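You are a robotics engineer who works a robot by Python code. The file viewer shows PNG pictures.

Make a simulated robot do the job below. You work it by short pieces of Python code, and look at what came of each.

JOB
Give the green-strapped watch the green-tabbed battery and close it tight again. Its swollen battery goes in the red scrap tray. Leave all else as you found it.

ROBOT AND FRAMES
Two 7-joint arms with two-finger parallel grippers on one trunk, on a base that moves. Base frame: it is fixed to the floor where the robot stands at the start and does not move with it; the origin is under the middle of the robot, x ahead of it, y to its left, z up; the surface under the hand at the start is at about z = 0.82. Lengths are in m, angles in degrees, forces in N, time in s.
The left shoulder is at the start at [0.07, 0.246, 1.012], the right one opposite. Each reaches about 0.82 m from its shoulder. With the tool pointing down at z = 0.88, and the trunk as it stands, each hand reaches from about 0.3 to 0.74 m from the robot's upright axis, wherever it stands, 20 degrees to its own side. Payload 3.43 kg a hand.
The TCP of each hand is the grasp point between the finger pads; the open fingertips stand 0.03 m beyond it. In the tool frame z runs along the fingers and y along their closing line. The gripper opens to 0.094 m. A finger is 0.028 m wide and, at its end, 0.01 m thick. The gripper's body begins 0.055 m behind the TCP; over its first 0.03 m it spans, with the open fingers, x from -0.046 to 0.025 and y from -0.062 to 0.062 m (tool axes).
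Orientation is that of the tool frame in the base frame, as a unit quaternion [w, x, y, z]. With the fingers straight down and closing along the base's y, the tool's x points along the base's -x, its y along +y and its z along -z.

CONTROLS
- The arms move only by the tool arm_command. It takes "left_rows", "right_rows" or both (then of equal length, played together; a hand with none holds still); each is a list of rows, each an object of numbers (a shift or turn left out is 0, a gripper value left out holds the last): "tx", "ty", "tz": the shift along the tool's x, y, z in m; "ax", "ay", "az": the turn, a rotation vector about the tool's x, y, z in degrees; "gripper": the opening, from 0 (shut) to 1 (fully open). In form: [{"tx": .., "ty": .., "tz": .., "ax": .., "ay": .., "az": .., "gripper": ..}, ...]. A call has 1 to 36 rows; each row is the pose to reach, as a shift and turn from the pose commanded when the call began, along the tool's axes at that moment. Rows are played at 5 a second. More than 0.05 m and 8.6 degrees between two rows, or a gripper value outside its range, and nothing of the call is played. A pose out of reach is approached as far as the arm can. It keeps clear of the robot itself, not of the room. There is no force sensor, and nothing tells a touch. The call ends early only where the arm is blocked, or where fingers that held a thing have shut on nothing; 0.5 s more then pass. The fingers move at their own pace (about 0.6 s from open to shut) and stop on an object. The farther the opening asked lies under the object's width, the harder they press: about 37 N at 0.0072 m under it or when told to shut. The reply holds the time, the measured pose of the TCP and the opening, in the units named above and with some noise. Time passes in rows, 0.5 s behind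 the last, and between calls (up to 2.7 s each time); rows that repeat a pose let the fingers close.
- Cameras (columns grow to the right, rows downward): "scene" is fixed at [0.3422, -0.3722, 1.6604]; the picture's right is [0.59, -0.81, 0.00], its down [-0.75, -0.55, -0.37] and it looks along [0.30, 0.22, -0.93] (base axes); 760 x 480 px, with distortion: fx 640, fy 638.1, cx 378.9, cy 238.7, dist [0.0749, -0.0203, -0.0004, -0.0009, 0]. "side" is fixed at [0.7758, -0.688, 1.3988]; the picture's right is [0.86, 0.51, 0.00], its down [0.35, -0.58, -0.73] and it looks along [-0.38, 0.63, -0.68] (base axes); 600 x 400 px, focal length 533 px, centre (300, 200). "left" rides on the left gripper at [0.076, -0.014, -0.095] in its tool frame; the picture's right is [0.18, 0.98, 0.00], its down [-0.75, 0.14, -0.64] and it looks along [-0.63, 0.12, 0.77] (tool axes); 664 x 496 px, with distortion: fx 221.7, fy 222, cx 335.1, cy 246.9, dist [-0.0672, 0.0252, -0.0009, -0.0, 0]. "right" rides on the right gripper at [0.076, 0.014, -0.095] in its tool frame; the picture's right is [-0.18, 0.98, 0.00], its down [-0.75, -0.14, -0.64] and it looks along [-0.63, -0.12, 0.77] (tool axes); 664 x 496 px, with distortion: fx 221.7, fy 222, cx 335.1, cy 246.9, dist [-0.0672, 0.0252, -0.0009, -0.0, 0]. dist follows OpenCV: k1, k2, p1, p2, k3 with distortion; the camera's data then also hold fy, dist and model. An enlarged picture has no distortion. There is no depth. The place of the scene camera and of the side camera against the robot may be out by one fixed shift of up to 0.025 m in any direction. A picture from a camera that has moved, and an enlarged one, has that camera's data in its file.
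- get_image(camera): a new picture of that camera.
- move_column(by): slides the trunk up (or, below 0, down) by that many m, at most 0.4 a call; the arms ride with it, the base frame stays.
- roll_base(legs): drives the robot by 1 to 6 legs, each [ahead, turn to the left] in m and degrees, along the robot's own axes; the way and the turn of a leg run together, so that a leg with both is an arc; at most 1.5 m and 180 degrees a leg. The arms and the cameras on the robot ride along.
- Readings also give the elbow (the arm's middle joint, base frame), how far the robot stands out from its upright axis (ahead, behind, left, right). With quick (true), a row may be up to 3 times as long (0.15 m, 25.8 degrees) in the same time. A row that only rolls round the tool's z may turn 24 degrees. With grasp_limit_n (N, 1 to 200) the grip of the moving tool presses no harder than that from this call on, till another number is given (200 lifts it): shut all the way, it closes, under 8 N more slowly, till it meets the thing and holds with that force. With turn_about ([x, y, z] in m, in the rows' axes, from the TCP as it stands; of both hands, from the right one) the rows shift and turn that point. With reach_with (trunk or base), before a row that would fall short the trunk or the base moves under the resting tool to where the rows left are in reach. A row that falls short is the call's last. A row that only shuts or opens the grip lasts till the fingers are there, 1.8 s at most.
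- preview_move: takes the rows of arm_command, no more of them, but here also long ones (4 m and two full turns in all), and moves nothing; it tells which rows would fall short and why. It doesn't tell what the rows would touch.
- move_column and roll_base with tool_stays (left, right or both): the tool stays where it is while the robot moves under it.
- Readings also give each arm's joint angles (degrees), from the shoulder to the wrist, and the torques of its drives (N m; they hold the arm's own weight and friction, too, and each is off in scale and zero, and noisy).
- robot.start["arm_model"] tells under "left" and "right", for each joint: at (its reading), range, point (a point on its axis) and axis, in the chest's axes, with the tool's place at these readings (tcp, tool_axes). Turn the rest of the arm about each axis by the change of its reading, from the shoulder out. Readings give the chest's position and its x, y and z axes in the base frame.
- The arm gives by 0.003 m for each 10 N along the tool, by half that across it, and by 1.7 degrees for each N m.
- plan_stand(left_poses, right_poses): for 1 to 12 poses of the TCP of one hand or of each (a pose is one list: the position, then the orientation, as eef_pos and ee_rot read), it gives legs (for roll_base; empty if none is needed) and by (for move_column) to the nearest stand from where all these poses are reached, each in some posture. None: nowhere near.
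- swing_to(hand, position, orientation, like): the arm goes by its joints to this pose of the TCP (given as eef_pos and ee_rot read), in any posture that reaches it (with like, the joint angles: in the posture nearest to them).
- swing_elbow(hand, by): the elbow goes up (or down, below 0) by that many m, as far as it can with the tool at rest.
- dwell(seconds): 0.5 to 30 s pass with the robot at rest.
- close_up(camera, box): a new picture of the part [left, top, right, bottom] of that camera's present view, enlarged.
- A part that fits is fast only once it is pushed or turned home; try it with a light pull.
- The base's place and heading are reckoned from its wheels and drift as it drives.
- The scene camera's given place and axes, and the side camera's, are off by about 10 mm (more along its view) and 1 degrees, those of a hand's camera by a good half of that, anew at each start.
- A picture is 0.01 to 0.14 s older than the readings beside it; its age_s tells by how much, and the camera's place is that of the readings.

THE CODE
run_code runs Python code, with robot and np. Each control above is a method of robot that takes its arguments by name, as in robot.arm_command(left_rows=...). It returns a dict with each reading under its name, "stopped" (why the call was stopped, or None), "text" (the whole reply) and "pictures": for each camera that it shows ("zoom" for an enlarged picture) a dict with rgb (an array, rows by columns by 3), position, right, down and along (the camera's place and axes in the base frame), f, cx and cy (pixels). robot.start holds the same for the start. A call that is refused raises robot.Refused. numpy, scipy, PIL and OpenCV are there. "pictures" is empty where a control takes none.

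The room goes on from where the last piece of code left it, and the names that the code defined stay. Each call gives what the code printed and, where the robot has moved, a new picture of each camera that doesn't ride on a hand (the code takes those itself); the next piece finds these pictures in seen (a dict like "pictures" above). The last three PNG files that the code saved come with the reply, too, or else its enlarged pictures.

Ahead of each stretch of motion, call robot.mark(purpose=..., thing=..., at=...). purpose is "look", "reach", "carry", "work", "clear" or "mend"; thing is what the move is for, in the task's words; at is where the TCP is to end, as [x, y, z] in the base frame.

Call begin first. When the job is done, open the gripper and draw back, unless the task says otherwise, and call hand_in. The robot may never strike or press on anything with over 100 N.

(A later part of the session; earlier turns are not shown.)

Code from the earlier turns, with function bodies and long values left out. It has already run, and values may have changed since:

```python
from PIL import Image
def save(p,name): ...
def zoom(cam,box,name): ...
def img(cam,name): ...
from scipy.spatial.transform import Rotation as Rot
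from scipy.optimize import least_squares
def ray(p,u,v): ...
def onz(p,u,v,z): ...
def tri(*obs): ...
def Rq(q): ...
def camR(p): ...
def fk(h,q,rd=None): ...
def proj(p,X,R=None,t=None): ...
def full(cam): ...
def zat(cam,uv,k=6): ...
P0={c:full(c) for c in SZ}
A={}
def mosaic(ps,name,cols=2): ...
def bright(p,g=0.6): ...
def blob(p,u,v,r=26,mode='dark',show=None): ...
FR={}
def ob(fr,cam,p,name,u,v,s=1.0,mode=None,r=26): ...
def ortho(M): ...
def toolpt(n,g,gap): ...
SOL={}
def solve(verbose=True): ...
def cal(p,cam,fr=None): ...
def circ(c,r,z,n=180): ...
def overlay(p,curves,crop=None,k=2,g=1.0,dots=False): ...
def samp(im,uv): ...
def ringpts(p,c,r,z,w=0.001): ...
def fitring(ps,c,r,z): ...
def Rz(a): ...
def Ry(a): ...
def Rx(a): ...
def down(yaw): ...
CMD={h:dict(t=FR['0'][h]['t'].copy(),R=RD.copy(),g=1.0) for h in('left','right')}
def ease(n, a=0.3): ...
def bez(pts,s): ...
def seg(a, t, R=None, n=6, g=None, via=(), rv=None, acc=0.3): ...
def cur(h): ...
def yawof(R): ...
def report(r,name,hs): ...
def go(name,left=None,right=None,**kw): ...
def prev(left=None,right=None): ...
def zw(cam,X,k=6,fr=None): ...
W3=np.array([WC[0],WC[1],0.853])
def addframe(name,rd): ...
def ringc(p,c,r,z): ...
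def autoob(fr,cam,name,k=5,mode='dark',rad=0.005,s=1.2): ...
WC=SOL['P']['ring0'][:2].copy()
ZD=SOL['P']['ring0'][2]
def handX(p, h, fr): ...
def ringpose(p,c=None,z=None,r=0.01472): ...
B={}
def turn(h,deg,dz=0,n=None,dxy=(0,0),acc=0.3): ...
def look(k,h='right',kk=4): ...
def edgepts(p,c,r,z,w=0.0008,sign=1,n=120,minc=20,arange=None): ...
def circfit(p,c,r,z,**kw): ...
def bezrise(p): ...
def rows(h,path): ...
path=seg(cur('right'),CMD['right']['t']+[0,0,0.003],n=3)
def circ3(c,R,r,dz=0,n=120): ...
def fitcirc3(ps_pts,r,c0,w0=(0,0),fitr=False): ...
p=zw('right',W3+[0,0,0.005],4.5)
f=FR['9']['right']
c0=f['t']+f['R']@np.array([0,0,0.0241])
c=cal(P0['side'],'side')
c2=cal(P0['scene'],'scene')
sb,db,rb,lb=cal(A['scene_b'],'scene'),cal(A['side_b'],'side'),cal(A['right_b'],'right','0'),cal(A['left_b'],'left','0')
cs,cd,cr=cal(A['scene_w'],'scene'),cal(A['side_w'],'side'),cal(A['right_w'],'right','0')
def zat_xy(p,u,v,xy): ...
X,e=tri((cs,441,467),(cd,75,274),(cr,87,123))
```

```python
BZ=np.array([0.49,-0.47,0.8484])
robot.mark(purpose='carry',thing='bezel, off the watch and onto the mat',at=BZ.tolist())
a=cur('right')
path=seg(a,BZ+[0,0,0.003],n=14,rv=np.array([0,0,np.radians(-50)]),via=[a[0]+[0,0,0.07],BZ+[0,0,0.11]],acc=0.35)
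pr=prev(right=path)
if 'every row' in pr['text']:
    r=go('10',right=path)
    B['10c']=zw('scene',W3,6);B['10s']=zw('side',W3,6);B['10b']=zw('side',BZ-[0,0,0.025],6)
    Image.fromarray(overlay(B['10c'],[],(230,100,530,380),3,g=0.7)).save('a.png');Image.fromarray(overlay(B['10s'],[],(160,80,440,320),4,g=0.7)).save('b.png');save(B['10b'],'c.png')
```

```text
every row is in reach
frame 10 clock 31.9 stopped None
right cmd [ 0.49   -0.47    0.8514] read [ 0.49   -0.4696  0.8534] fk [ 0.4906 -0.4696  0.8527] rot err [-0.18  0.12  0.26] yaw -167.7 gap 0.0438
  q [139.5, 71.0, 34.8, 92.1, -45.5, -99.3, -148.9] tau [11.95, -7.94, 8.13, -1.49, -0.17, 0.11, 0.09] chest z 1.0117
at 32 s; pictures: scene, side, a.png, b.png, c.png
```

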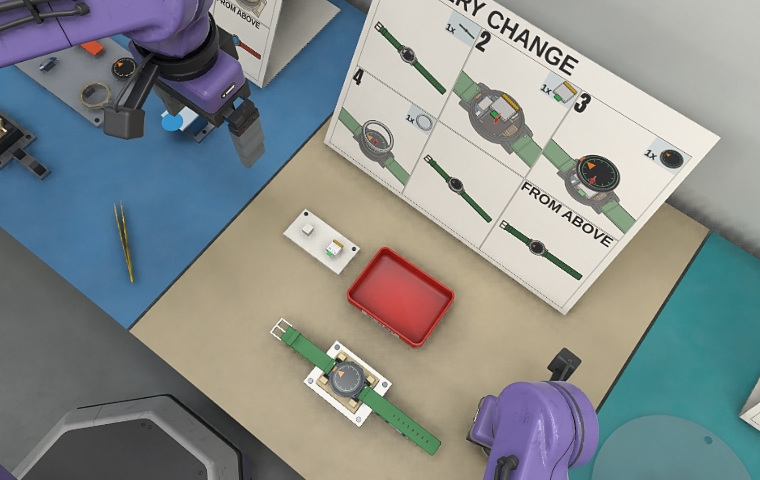

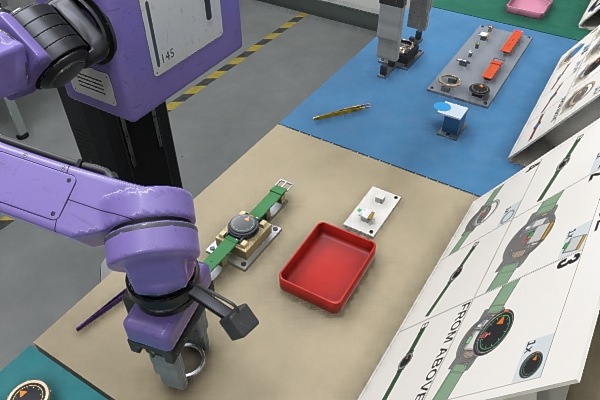

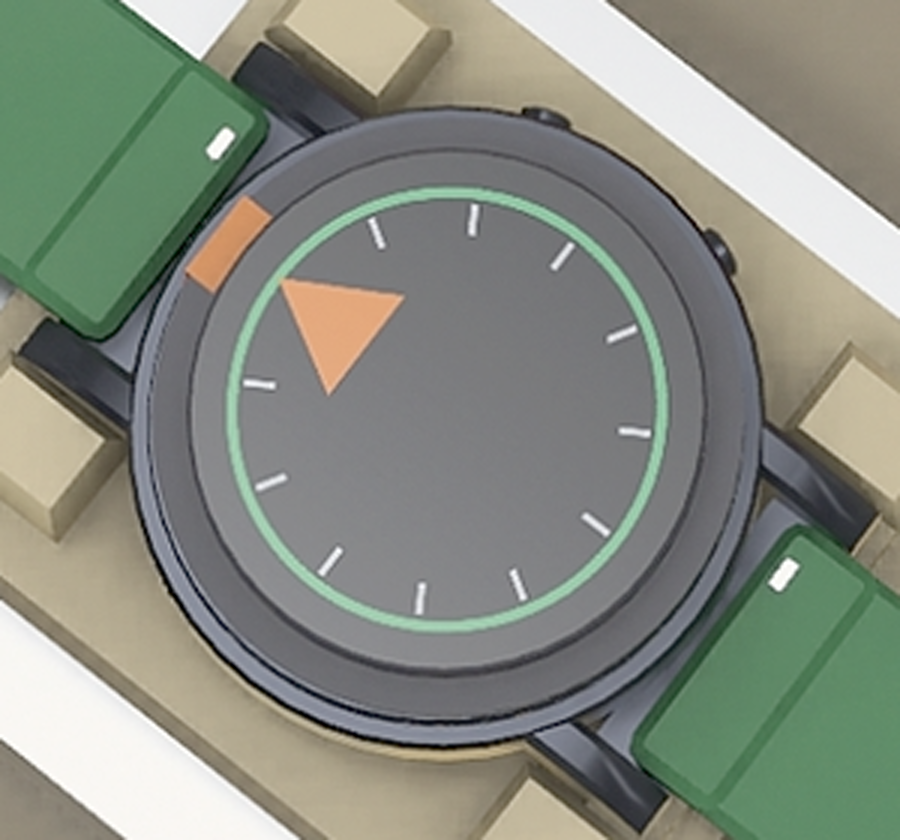

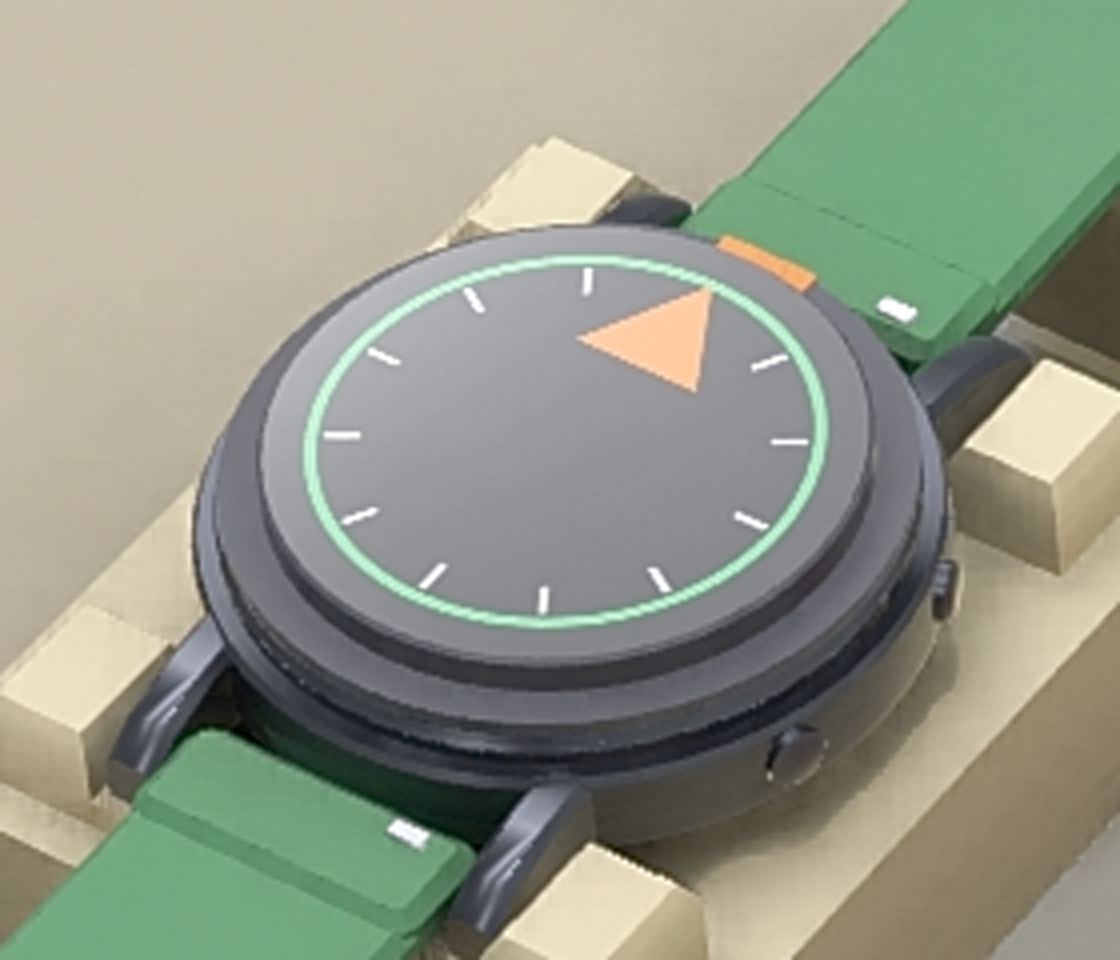

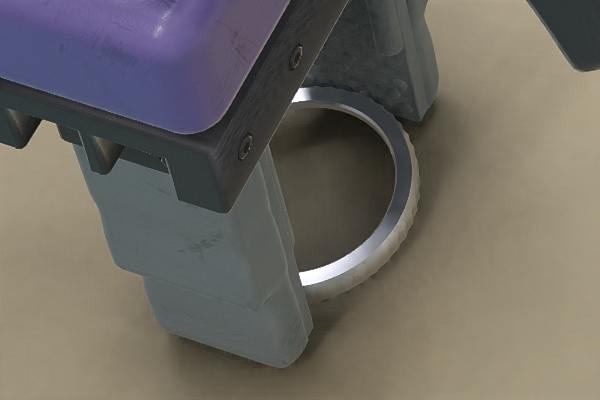

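```python
x,e,n=fitring([B['10c'],B['10s']],WC,0.01472,ZD);print(x*1e3,e,n);DC=x[:2]
u1=blob(B['10c'],*proj(B['10c'],SOL['P']['tri0'])[0],40,'orange');u2=blob(B['10s'],*proj(B['10s'],SOL['P']['tri0'])[0],24,'orange')
T,e=tri((B['10c'],*u1),(B['10s'],*u2));print(T,e,np.degrees(np.arctan2(*(T[:2]-DC)[::-1]))-90)
# radial profile toward the side camera and across
p=B['10s'];v=np.r_[DC,ZD]-p['position'];hd=v[:2]/np.linalg.norm(v[:2])
cv=[circ(DC,0.0177,ZD-0.0003,72),circ(DC,0.0177,ZD-0.0022,72),circ(DC,0.0204,ZD-0.0022,72),circ(DC,0.0204,ZD-0.0035,72),circ(DC,0.0218,ZD-0.0052,72)]
Image.fromarray(overlay(B['10s'],cv,(190,120,420,300),6,g=0.55,dots=True)).save('a.png')
Image.fromarray(overlay(B['10c'],cv,(260,120,500,360),5,g=0.7,dots=True)).save('b.png')
B['10r']=zw('right',W3,6);Image.fromarray(bright(B['10r'],0.6)).save('c.png')
```

```text
[ 437.1269 -275.4768  856.3985   14.7153] 2.606638749928976e-05 [72, 72]
[ 0.4372 -0.2659  0.8564] [0.0, 0.0] -0.5482922067975977
at 32 s; pictures: a.png, b.png, c.png
```

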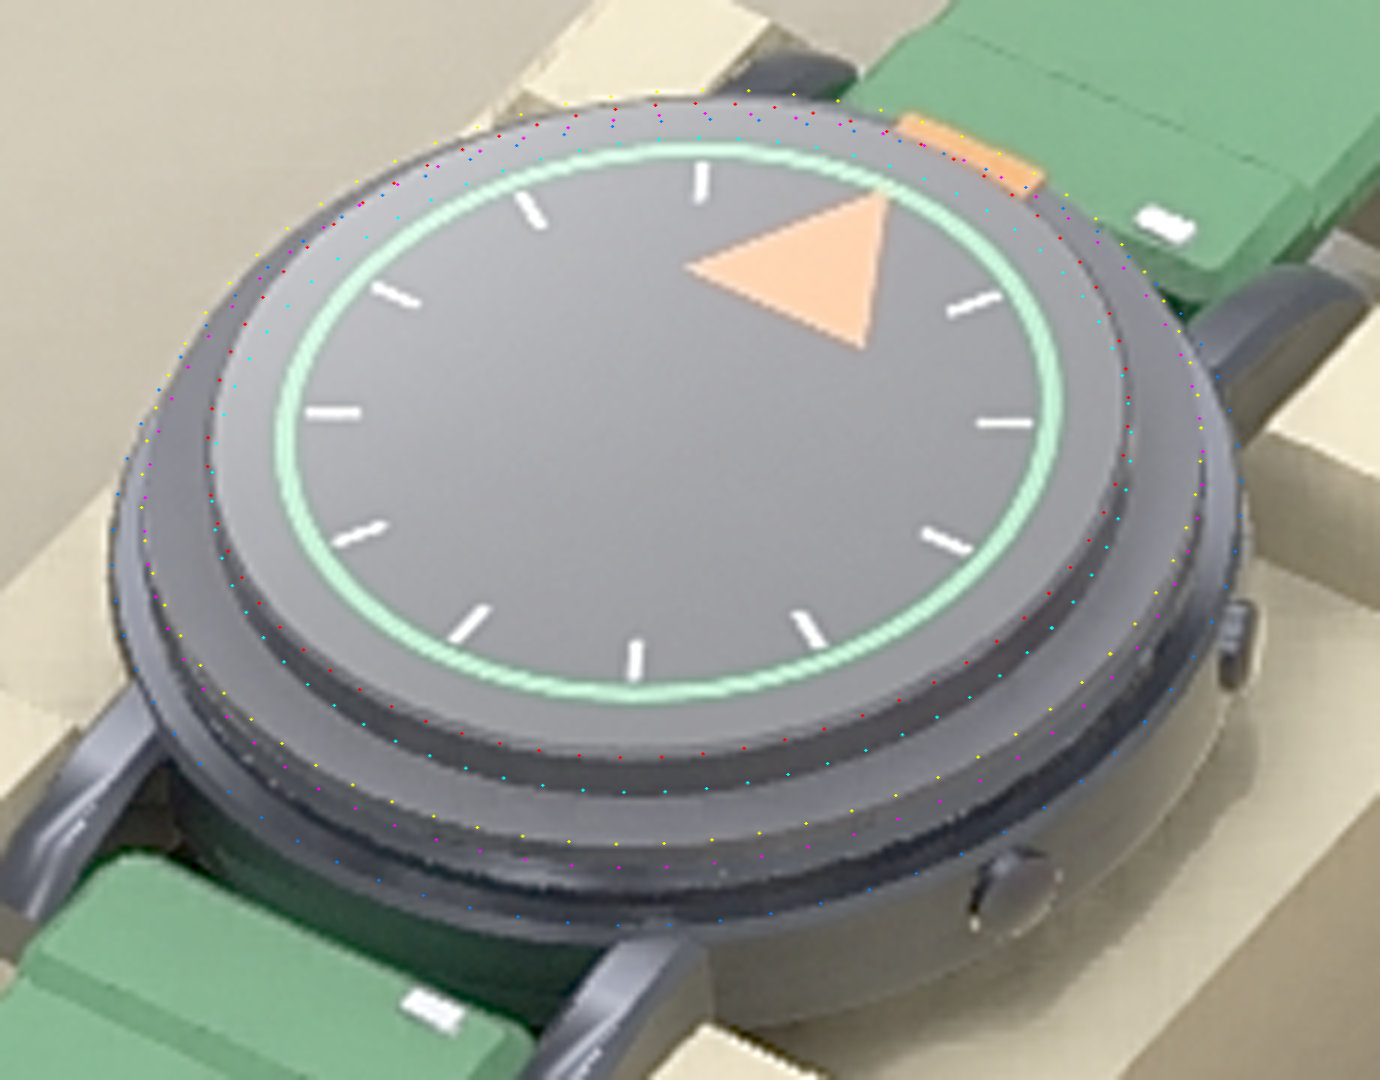

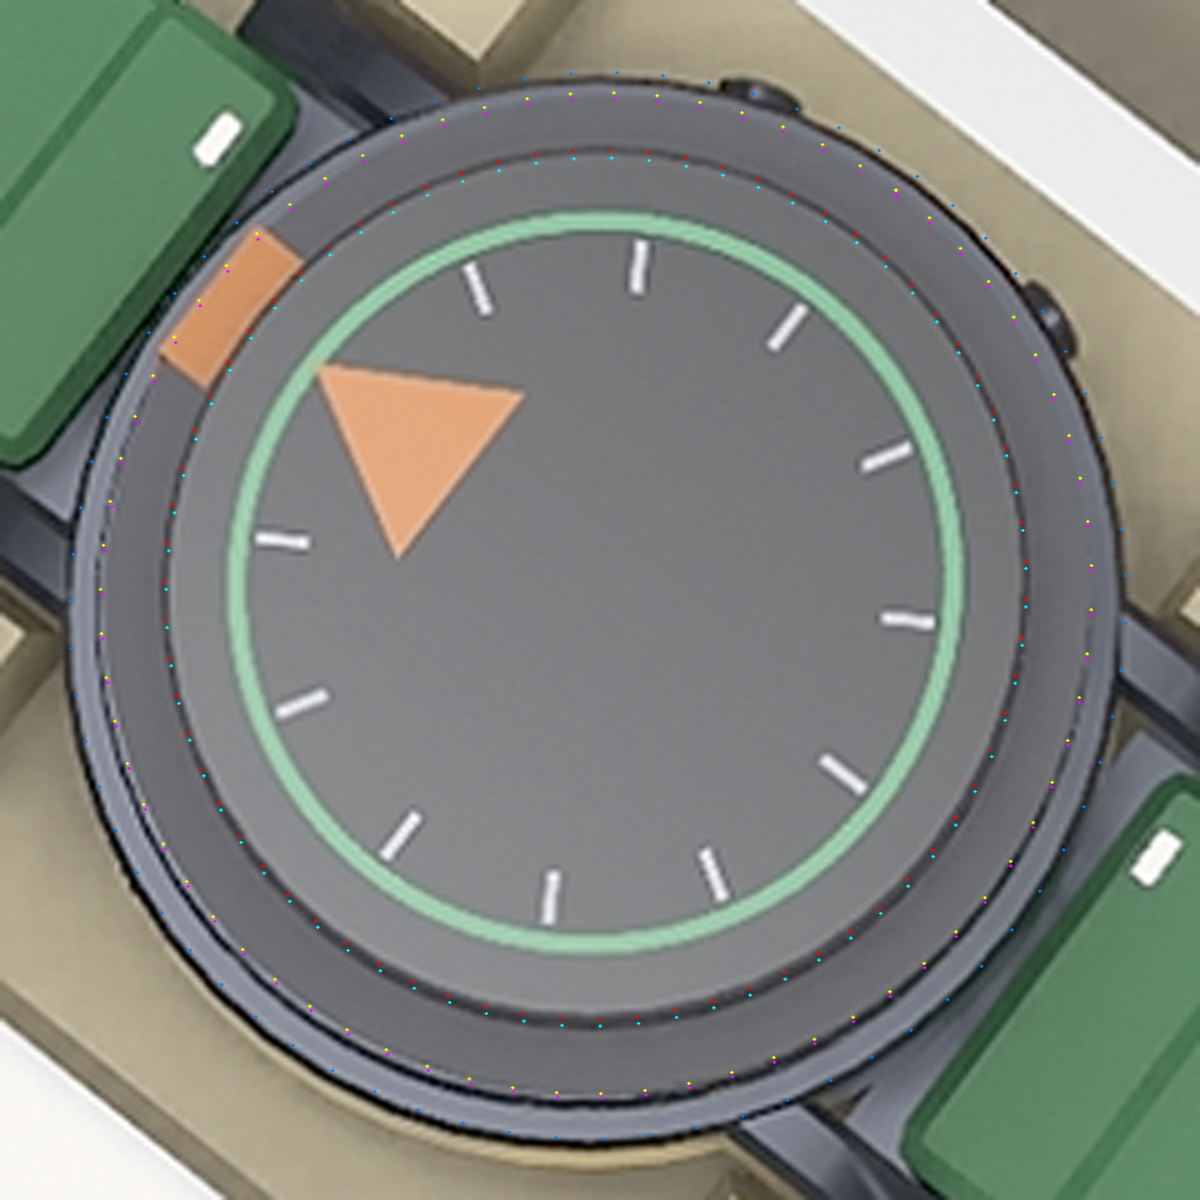

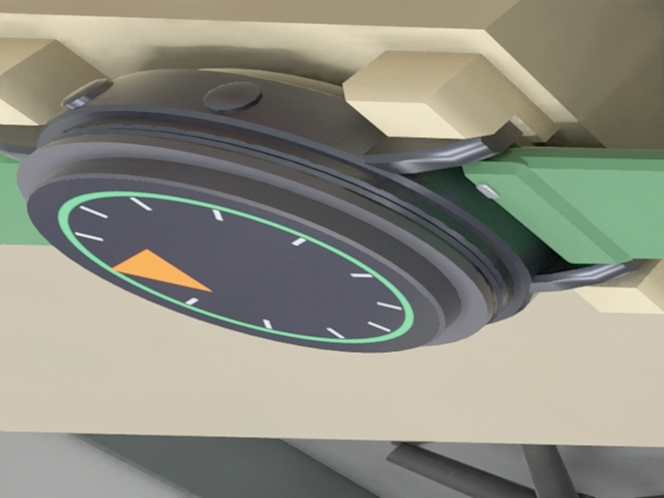

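```python
ZD=0.8564
robot.mark(purpose='reach',thing='display of the watch',at=[float(DC[0]),float(DC[1]),0.8843])
a=cur('left');hl=np.array([DC[0],DC[1],0.894])
path=seg(a,hl,down(-60),n=15,g=0.046/0.094,via=[[DC[0],DC[1],1.0]],acc=0.35)
pr=prev(left=path)
if 'every row' in pr['text']:
    r=go('11',left=path);look('11','left')
    B['11r']=zw('right',W3+[0,0,0.005],5);Image.fromarray(bright(B['11r'],0.7)).save('c.png')
```

```text
left hand would fall short: row 6, 7, 8, 9, 10, 11, 12, 13, 14, 15 (row 6: the arm would meet the robot's body; short by 0.041 m and 6.0 degrees; no clear posture reaches the last pose from here; it does with the tool turned by [-26.0, -15.0, 0.0] degrees about the base axes; with reach_with the robot looks for a place from which the rows are in reach)
at 32 s; pictures: scene, side
```

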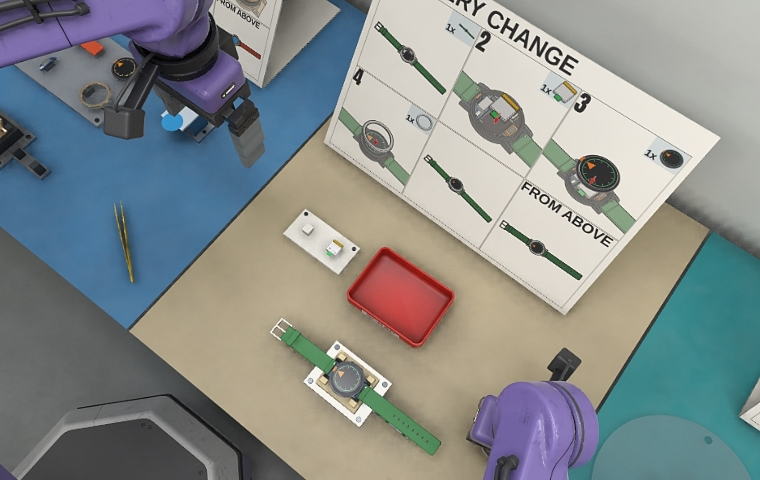

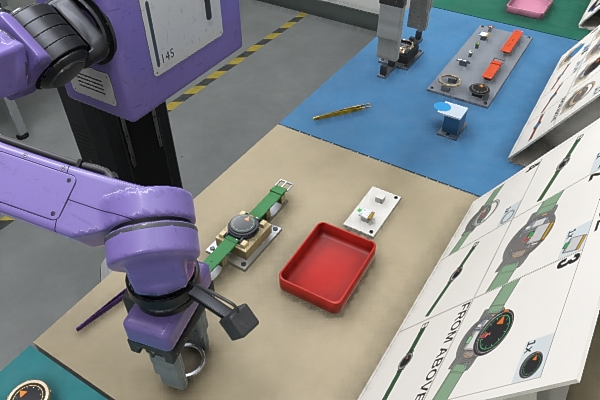

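```python
for cam,k in(('scene','10c'),('side','10s'),('right','10r')):
    uv,x,n=ringc(B[k],DC,0.01472,ZD);print(cam,x*1e3,n);ob('10',cam,B[k],'ring1',*uv,1.0)
def toolproj(p,h,fr,n):
    Rh,th=SOL['H'].get((fr,h),(FR[fr][h]['R'],FR[fr][h]['t']));return proj(p,th+Rh@toolpt((h,)+n,SOL['g'],FR[fr][h]['gap']))[0]
for n in [('tip',1,1),('tip',1,-1),('s1',1,1),('s2',1,1)]:print(n,toolproj(B['10b'],'right','10',n))
ob('10','side',B['10b'],('right','tip',1,-1),417,122,2);ob('10','side',B['10b'],('right','tip',1,1),313,329,2)
ob('10','side',B['10b'],('right','s1',1,1),296,56,1.5);ob('10','side',B['10b'],('right','s2',1,1),246,147,1.5)
p=autoob('10','right','HFR',6);save(p,'a.png')
solve()
print(SOL['H'][('10','right')][1])
```

```text
scene [ 437.1063 -275.5004   14.7143] 72
side [ 437.1478 -275.4543   14.7164] 72
right [ 437.0404 -275.4698   14.7133] 72
('tip', 1, 1) [312.3285 325.8035]
('tip', 1, -1) [418.4691 122.6545]
('s1', 1, 1) [295.2069  56.2064]
('s2', 1, 1) [244.6015 145.8906]
10 right HFR off px [-1.5  1.9]
rms 0.27792420414133284 g [ 0.0137  0.0009  0.03    0.0244  0.0216  0.0394 -0.0644]
scene [-0.31  0.87 -0.8 ] [ 4.5  0.1 -4.7] sd [0.12 0.14 0.08] [1.6 1.8 1.1]
side [-0.14  0.19  0.03] [ -6.9   4.7 -16. ] sd [0.1  0.13 0.08] [1.6 1.1 1.4]
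left [-0.01  0.02  0.32] [ 6.7  0.4 -6.8] sd [0.13 0.1  0.08] [0.4 0.2 0.5]
right [-0.63 -0.02 -0.29] [1.6 3.7 8.5] sd [0.12 0.07 0.07] [0.4 0.1 0.4]
BL [ 0.5886 -0.0852  0.8253] [0.5  0.55 0.69]
BR [ 0.587  -0.1713  0.8253] [0.45 0.46 0.67]
HFL [ 0.4647 -0.2372  0.8251] [0.37 0.38 0.56]
HFR [ 0.4633 -0.3152  0.8252] [0.36 0.35 0.54]
HNL [ 0.4107 -0.2361  0.8251] [0.38 0.39 0.55]
HNR [ 0.4092 -0.3143  0.8251] [0.37 0.36 0.55]
hole1 [ 0.4357 -0.3484  0.8475] [0.38 0.37 0.64]
ped [ 0.5702 -0.1039  0.8345] [0.49 0.54 0.73]
ring0 [ 0.4369 -0.2757  0.8564] [0.33 0.33 0.51]
ring1 [ 0.4371 -0.2754  0.8563] [0.37 0.36 0.55]
tab0 [ 0.5575 -0.1518  0.8381] [0.43 0.45 0.64]
tri0 [ 0.4371 -0.2661  0.8564] [0.34 0.34 0.52]
('0', 'left') [0.   0.02 0.01] [0.01 0.03 0.03]
('0', 'right') [ 0.03 -0.01 -0.04] [-0.   -0.05  0.01]
('1', 'right') [ 0.   -0.01  0.  ] [-0.05  0.05  0.01]
('10', 'right') [-0.03  0.01  0.01] [ 0.05 -0.03 -0.02]
[ 0.4905 -0.4696  0.8528]
at 32 s; pictures: a.png
```

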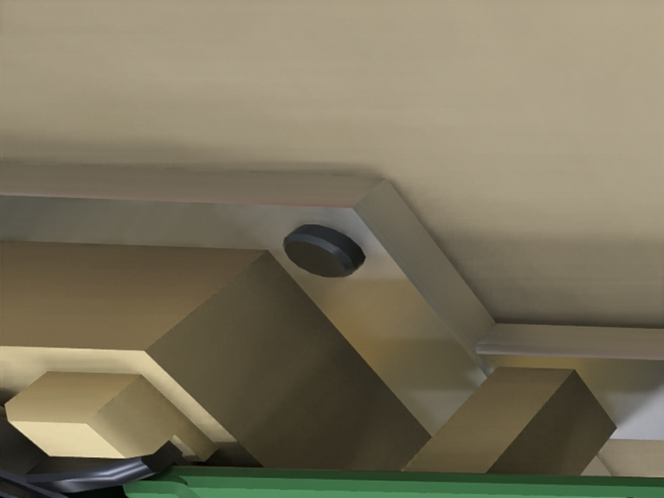

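```python
robot.mark(purpose='carry',thing='bezel, onto the mat',at=BZ.tolist())
t1=np.array([BZ[0],BZ[1],0.8478])
path=seg(cur('right'),t1,n=3);path+=[(t1,path[-1][1],0.056/0.094)]
r=go('11',right=path)
B['11s']=zw('side',BZ-[0,0,0.025],6);B['11']=zw('right',BZ-[0,0,0.027],4);save(B['11'],'a.png');save(B['11s'],'b.png')
```

```text
frame 11 clock 33.0 stopped None
right cmd [ 0.49   -0.47    0.8478] read [ 0.4914 -0.4698  0.8507] fk [ 0.4907 -0.4697  0.85  ] rot err [ 0.05 -0.    0.2 ] yaw -167.8 gap 0.0559
  q [139.1, 71.1, 34.8, 92.0, -45.7, -98.6, -149.3] tau [10.75, -8.11, 7.56, -1.3, -0.05, 0.11, 0.1] chest z 1.0118
at 33 s; pictures: scene, side, a.png, b.png
```

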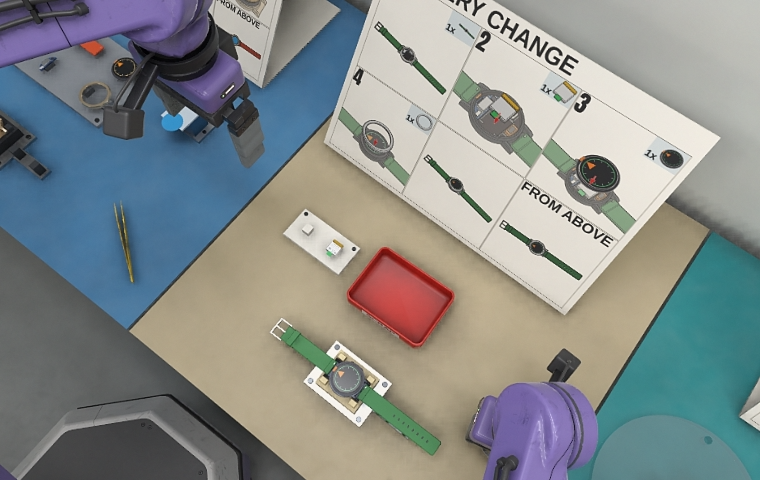

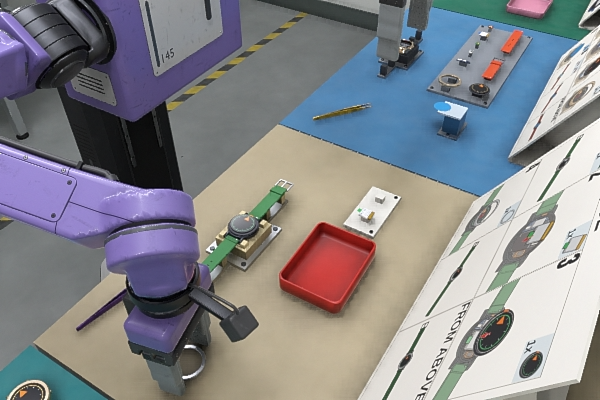

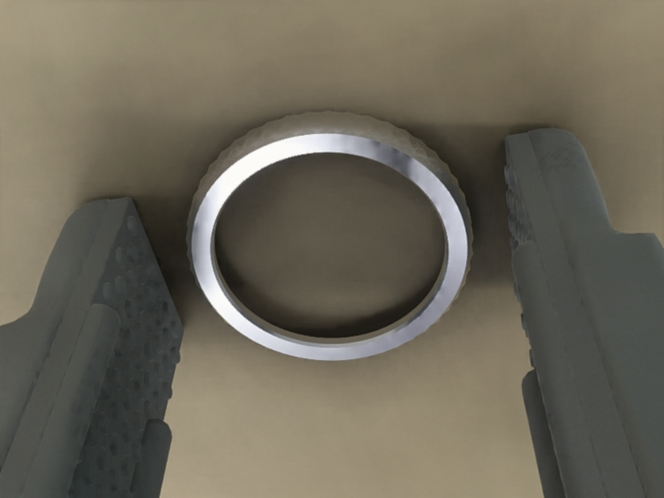

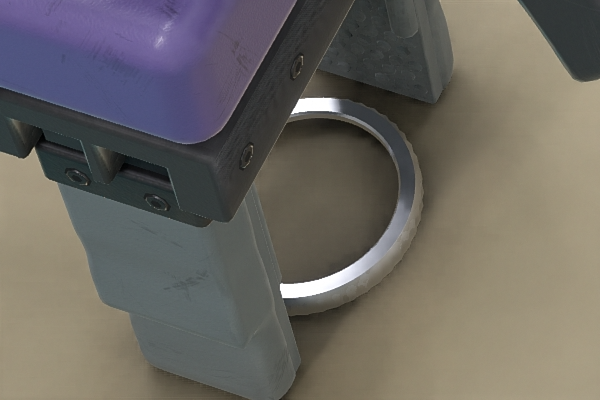

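```python
def fitedges(specs,c,z,iters=3):
    # specs: (picture, radius, dz, sign, angles)
    for it in range(iters):
        rs=[]
        for p,r_,dz,sg,ar in specs:
            P=edgepts(p,c,r_,z+dz,w=0.0012 if it==0 else 0.0006,sign=sg,arange=ar)
            if len(P):rs.append((p['position'],np.array([ray(p,*q)[1] for q in P]),r_,dz))
        def f(x): return np.concatenate([np.hypot(*((o+d*((x[2]+dz-o[2])/d[:,2])[:,None])[:,:2]-x[:2]).T)-r_ for o,d,r_,dz in rs])
        s=least_squares(f,[c[0],c[1],z],x_scale=1e-3,loss='cauchy',f_scale=1.5e-4);c=s.x[:2];z=s.x[2]
    return s.x,np.median(np.abs(s.fun))
x,e=fitedges([(B['11'],0.01848,0,1,None),(B['11'],0.0215,0,-1,None),(B['11s'],0.01848,0,1,np.arange(-50,120,3))],(0.4907,-0.4697),0.8235);print(x,e);BZP=x
cv=[circ(x,0.01848,x[2],72),circ(x,0.0215,x[2],72),circ(x,0.0225,x[2]-0.0048,72)]
mosaic([overlay(B['11'],cv,(160,80,500,380),2,dots=True),overlay(B['11s'],cv,(160,60,500,360),2,dots=True)],'c.png')
for n in [('tip',1,1),('tip',1,-1),('s1',1,1),('s2',1,1)]:print(n,toolproj(B['11s'],'right','11',n))
DC=SOL['P']['ring1'][:2].copy()
robot.mark(purpose='reach',thing='display of the watch',at=[float(DC[0]),float(DC[1]),0.8843])
a=cur('right');hl=np.array([DC[0],DC[1],0.891])
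path=seg(a,hl,n=14,rv=np.array([0,0,np.radians(-57)]),via=[a[0]+[0,0,0.11],hl+[0,0,0.06]],acc=0.35)
path=[(t,R,0.056/0.094 if i<6 else 0.044/0.094) for i,(t,R,g) in enumerate(path)]
r=go('12',right=path);look('12')
```

```text
[ 0.4912 -0.4695  0.8251] 6.41804159431051e-05
('tip', 1, 1) [301.4101 363.1067]
('tip', 1, -1) [435.5392 105.0424]
('s1', 1, 1) [297.9124  67.3489]
('s2', 1, 1) [247.4658 157.2686]
frame 12 clock 36.3 stopped None
right cmd [ 0.4371 -0.2754  0.891 ] read [ 0.4378 -0.2753  0.8901] fk [ 0.4371 -0.276   0.8909] rot err [-0.08 -0.1  -0.06] yaw 134.9 gap 0.0438
  q [152.2, 54.1, 30.2, 118.0, -37.3, -87.6, -67.4] tau [10.49, -5.32, 6.91, -3.33, -0.16, 0.1, 0.05] chest z 1.0131
ring [ 0.4378 -0.2766  0.8569] 72 in tool [ 0.84  0.15 33.79]
at 36 s; pictures: scene, side, c.png, a.png, b.png
```

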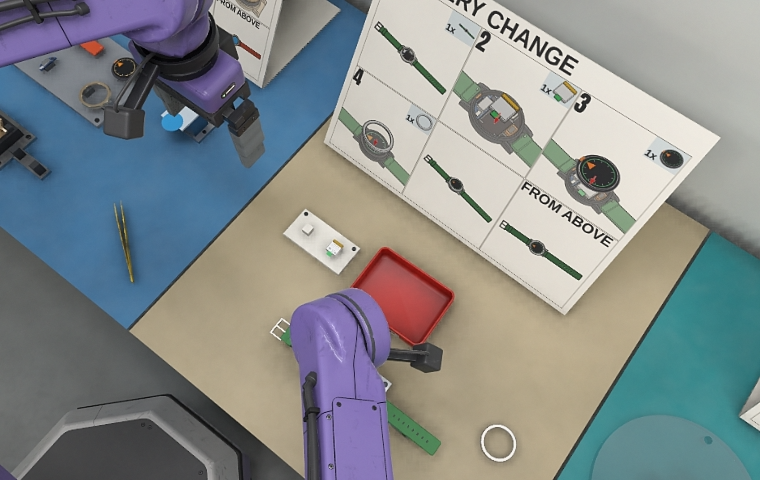

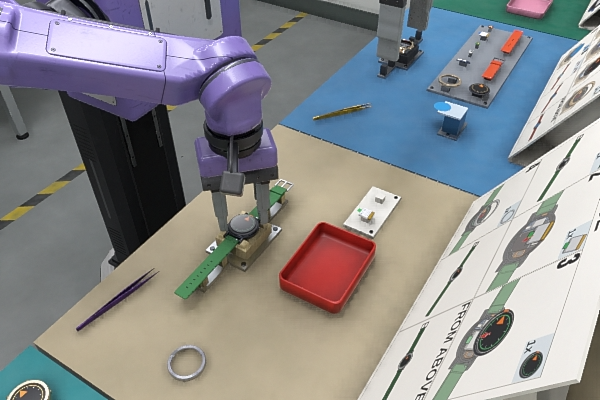

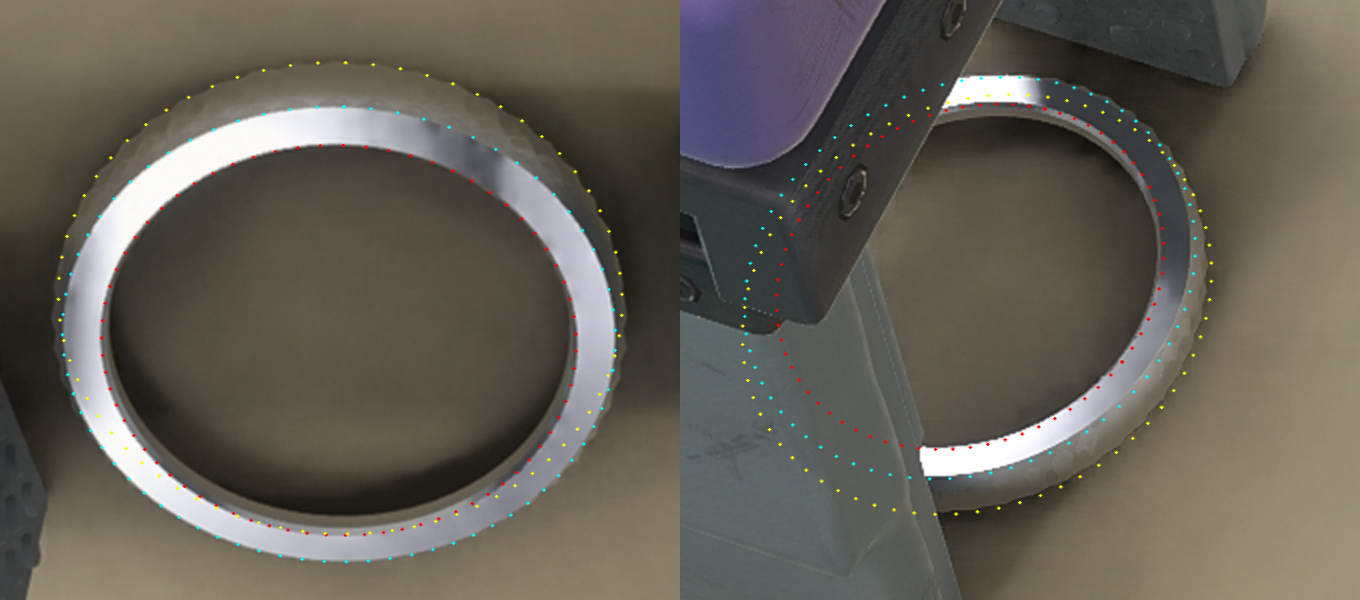

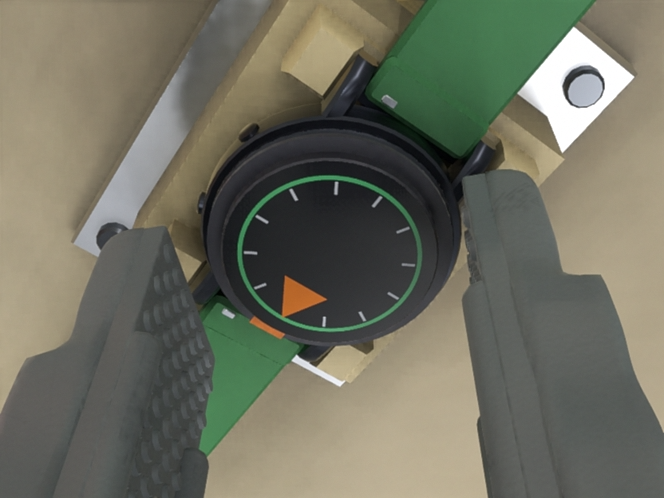

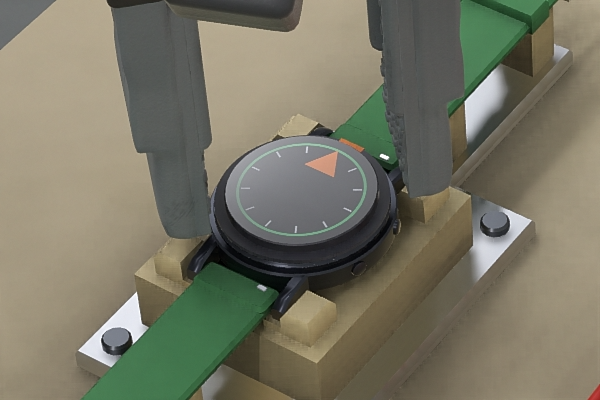

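```python
a=cur('right');t1=a[0]+a[1]@np.array([0.0007,0.0001,0.0058])
r=go('13',right=seg(a,t1,n=3));look('13')
```

```text
frame 13 clock 37.3 stopped None
right cmd [ 0.4375 -0.276   0.8852] read [ 0.4383 -0.2758  0.8845] fk [ 0.4381 -0.2772  0.8859] rot err [-0.12 -0.13 -0.02] yaw 135.0 gap 0.0438
  q [151.6, 54.2, 30.0, 118.0, -38.2, -86.9, -67.7] tau [10.41, -4.78, 6.76, -2.94, -0.18, 0.12, 0.0] chest z 1.0131
ring [ 0.4377 -0.2762  0.8568] 72 in tool [-0.86 -0.09 28.76]
at 37 s; pictures: scene, side, a.png, b.png
```

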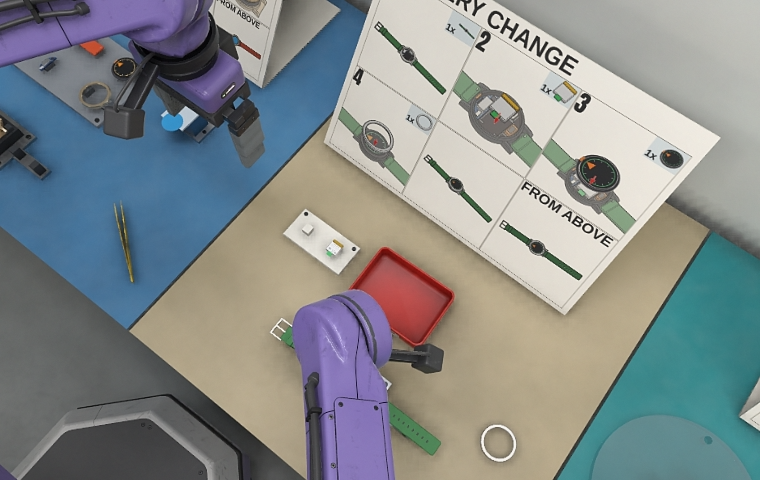

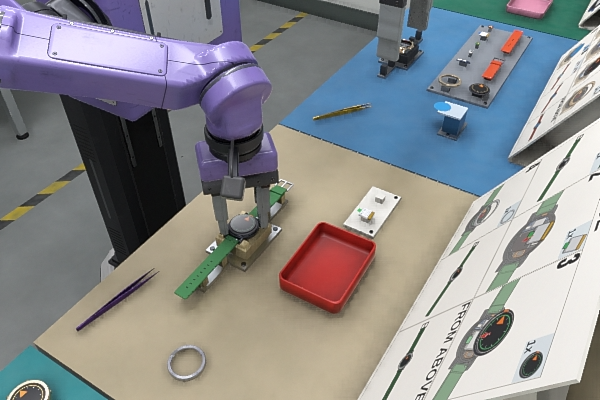

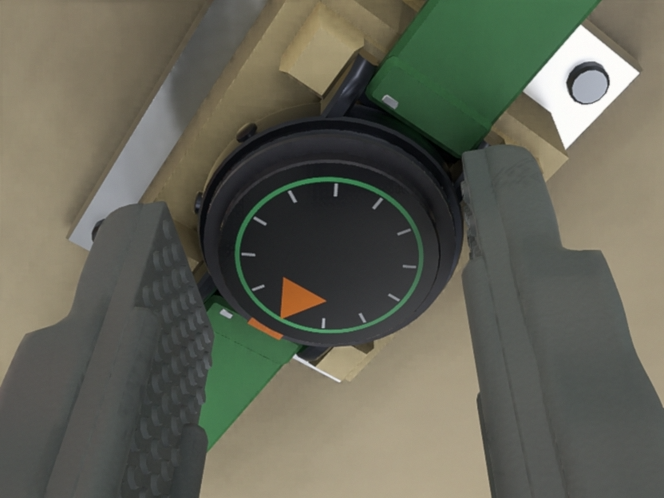

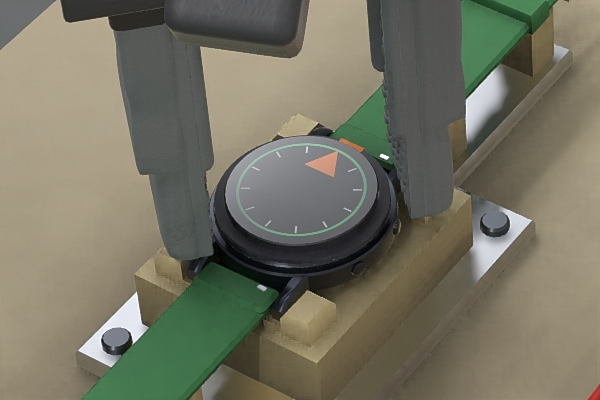

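```python
a=cur('right');t1=a[0]+a[1]@np.array([-0.0004,0,0.0009])
path=[(a[0],a[1],0.0385/0.094),(t1,a[1],0.0385/0.094),(t1,a[1],0.0)]
r=go('14',right=path,grasp_limit_n=14);look('14')
```

```text
frame 14 clock 39.0 stopped None
right cmd [ 0.4372 -0.2757  0.8843] read [ 0.4378 -0.2753  0.884 ] fk [ 0.4372 -0.2769  0.8847] rot err [-0.05  0.03 -0.03] yaw 135.0 gap 0.0347
  q [151.5, 54.2, 29.9, 118.1, -38.2, -86.8, -67.7] tau [10.68, -4.81, 6.88, -3.52, -0.1, -0.06, 0.03] chest z 1.0132
ring [ 0.4369 -0.2759  0.8564] 62 in tool [-0.72 -0.17 28.09]
at 39 s; pictures: scene, side, a.png, b.png
```

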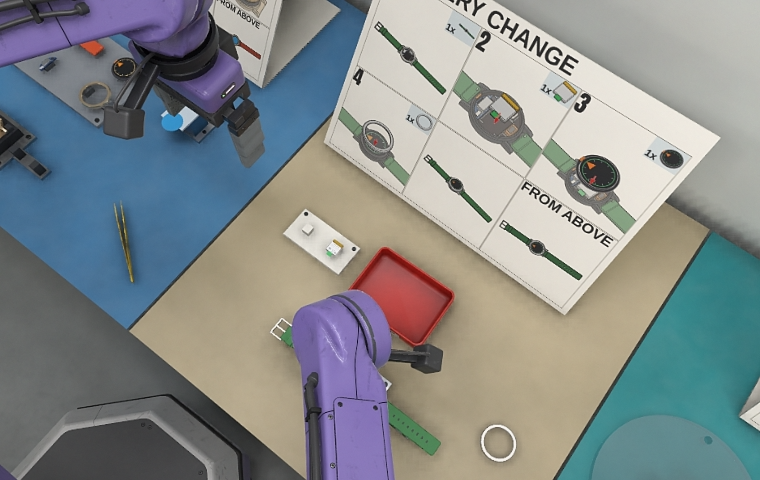

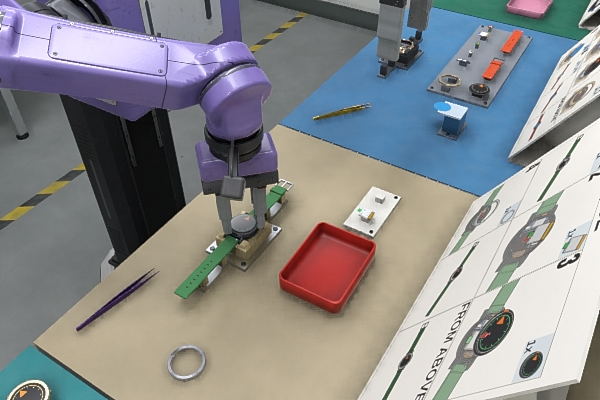

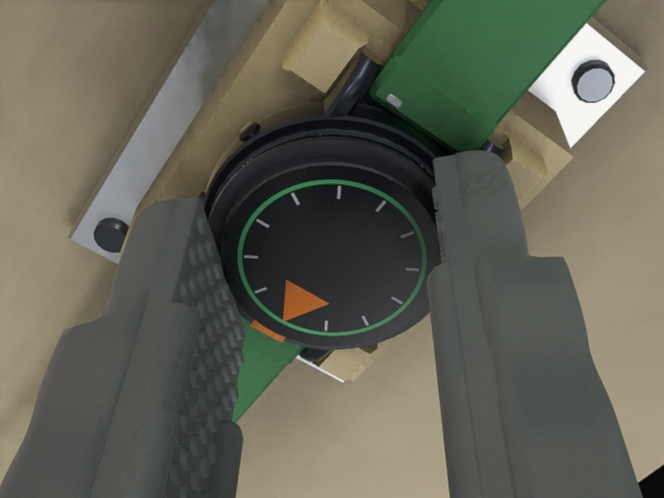

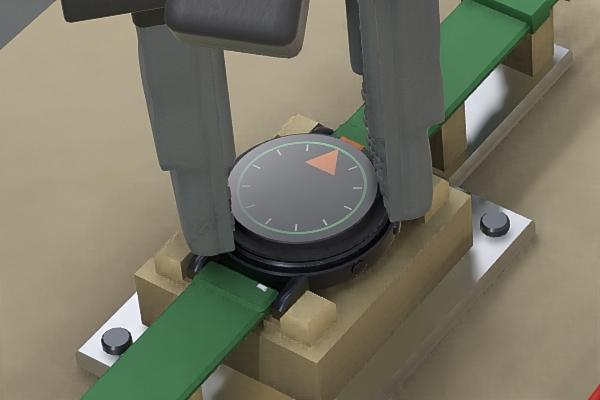

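```python
DS=np.array([0.525,-0.39,0.853])
robot.mark(purpose='carry',thing='display, out of the watch and onto the mat',at=DS.tolist())
a=cur('right')
r=go('15',right=seg(a,a[0]+[0,0,0.0045],n=4));look('15')
Image.fromarray(overlay(B['15s'],[],(160,80,440,320),4,g=0.6)).save('b.png')
```

```text
frame 15 clock 40.2 stopped None
right cmd [ 0.4372 -0.2757  0.8888] read [ 0.4384 -0.2768  0.8874] fk [ 0.4376 -0.2771  0.8882] rot err [-0.05  0.01  0.04] yaw 135.0 gap 0.0347
  q [151.9, 54.1, 30.0, 117.9, -37.6, -87.3, -67.8] tau [11.35, -5.76, 7.02, -3.64, -0.01, -0.1, 0.02] chest z 1.0131
ring [ 0.4374 -0.2764  0.8599] 63 in tool [-0.74 -0.17 28.11]
at 40 s; pictures: scene, side, a.png, b.png
```

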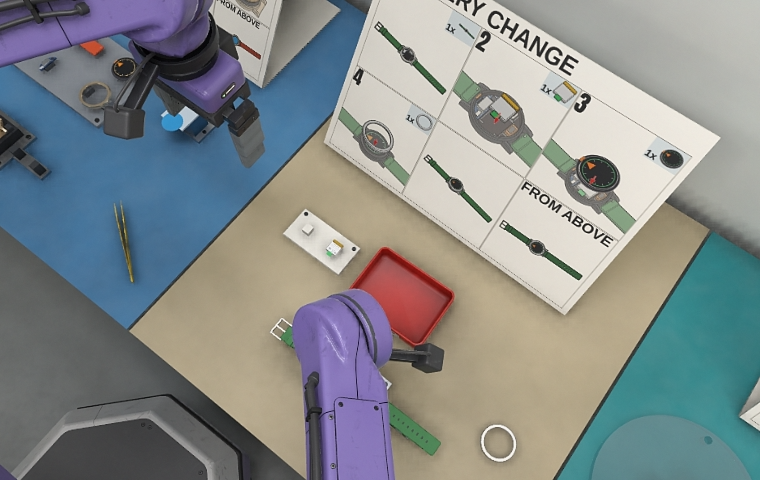

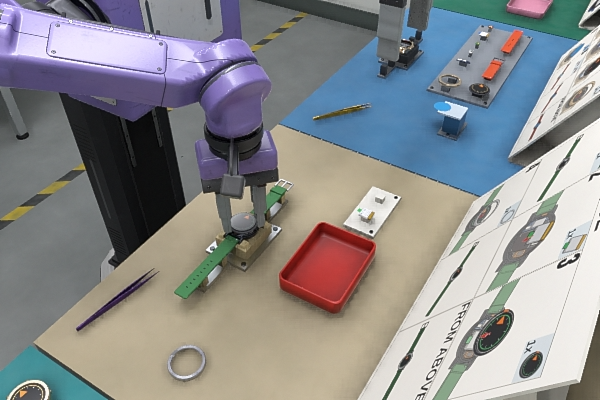

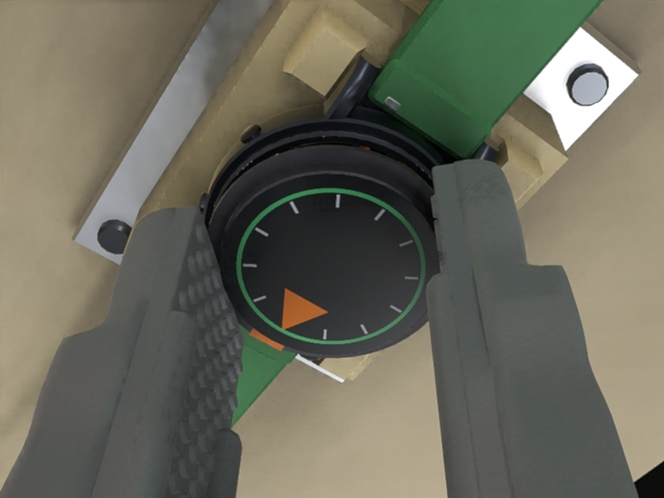

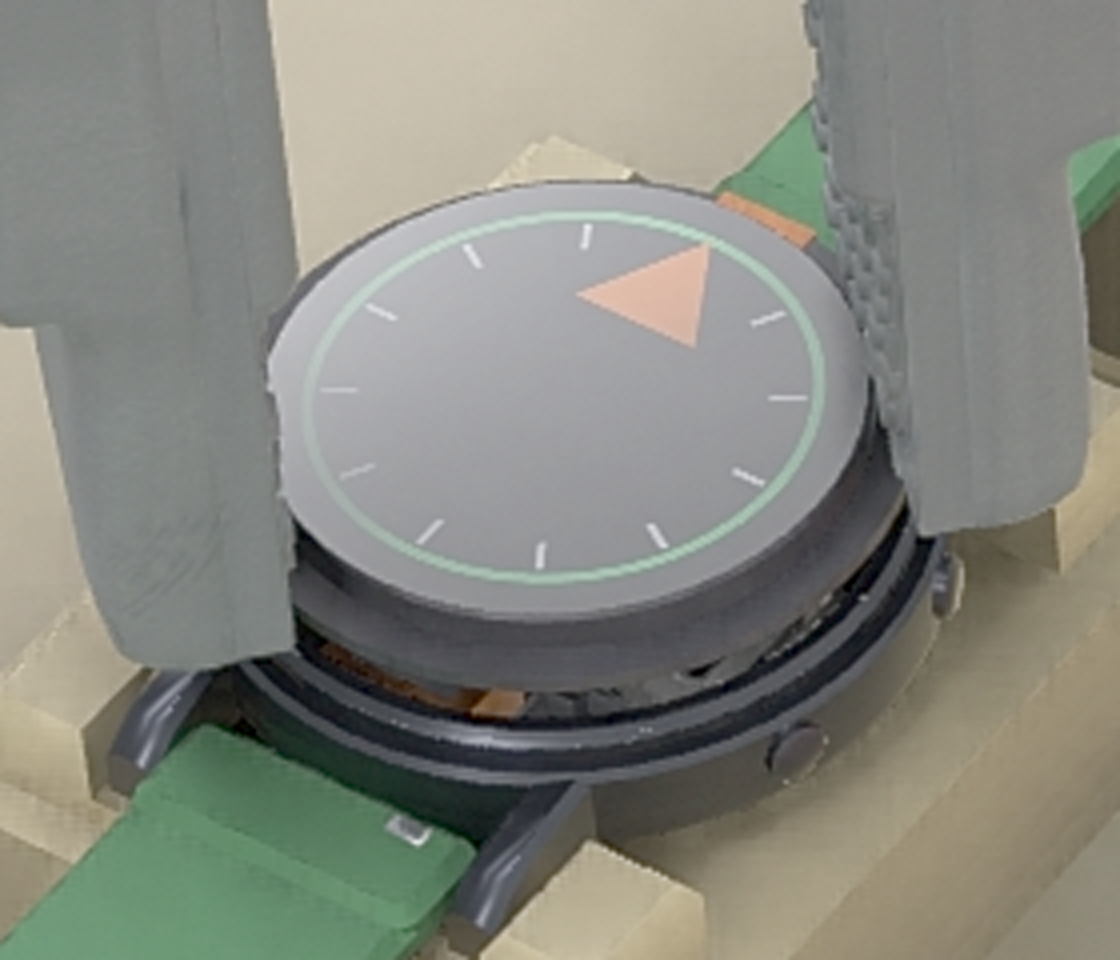

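```python
DS=np.array([0.415,-0.485,0.8527])
robot.mark(purpose='carry',thing='display, onto the mat',at=DS.tolist())
a=cur('right')
path=seg(a,DS+[0,0,0.003],n=13,via=[a[0]+[0,0,0.05],DS+[0,0,0.10]],acc=0.35)
pr=prev(right=path)
if 'every row' in pr['text']:
    r=go('16',right=path)
    W4=np.array([DC[0],DC[1],0.85])
    B['16c']=zw('scene',W4,6);B['16s']=zw('side',W4,6);B['16r']=zw('right',W4,6)
    Image.fromarray(overlay(B['16c'],[],(260,120,500,360),5,g=0.7)).save('a.png');Image.fromarray(overlay(B['16s'],[],(185,110,415,300),5,g=0.7)).save('b.png');save(B['16r'],'c.png')
```

```text
every row is in reach
frame 16 clock 43.4 stopped None
right cmd [ 0.415  -0.485   0.8557] read [ 0.4144 -0.4852  0.8572] fk [ 0.4152 -0.4856  0.8566] rot err [-0.17  0.27  0.05] yaw 135.0 gap 0.0347
  q [148.9, 94.3, 39.1, 106.7, -48.9, -122.7, -78.5] tau [8.72, -9.94, 8.78, 0.76, -0.15, -0.07, 0.11] chest z 1.0116
at 43 s; pictures: scene, side, a.png, b.png, c.png
```

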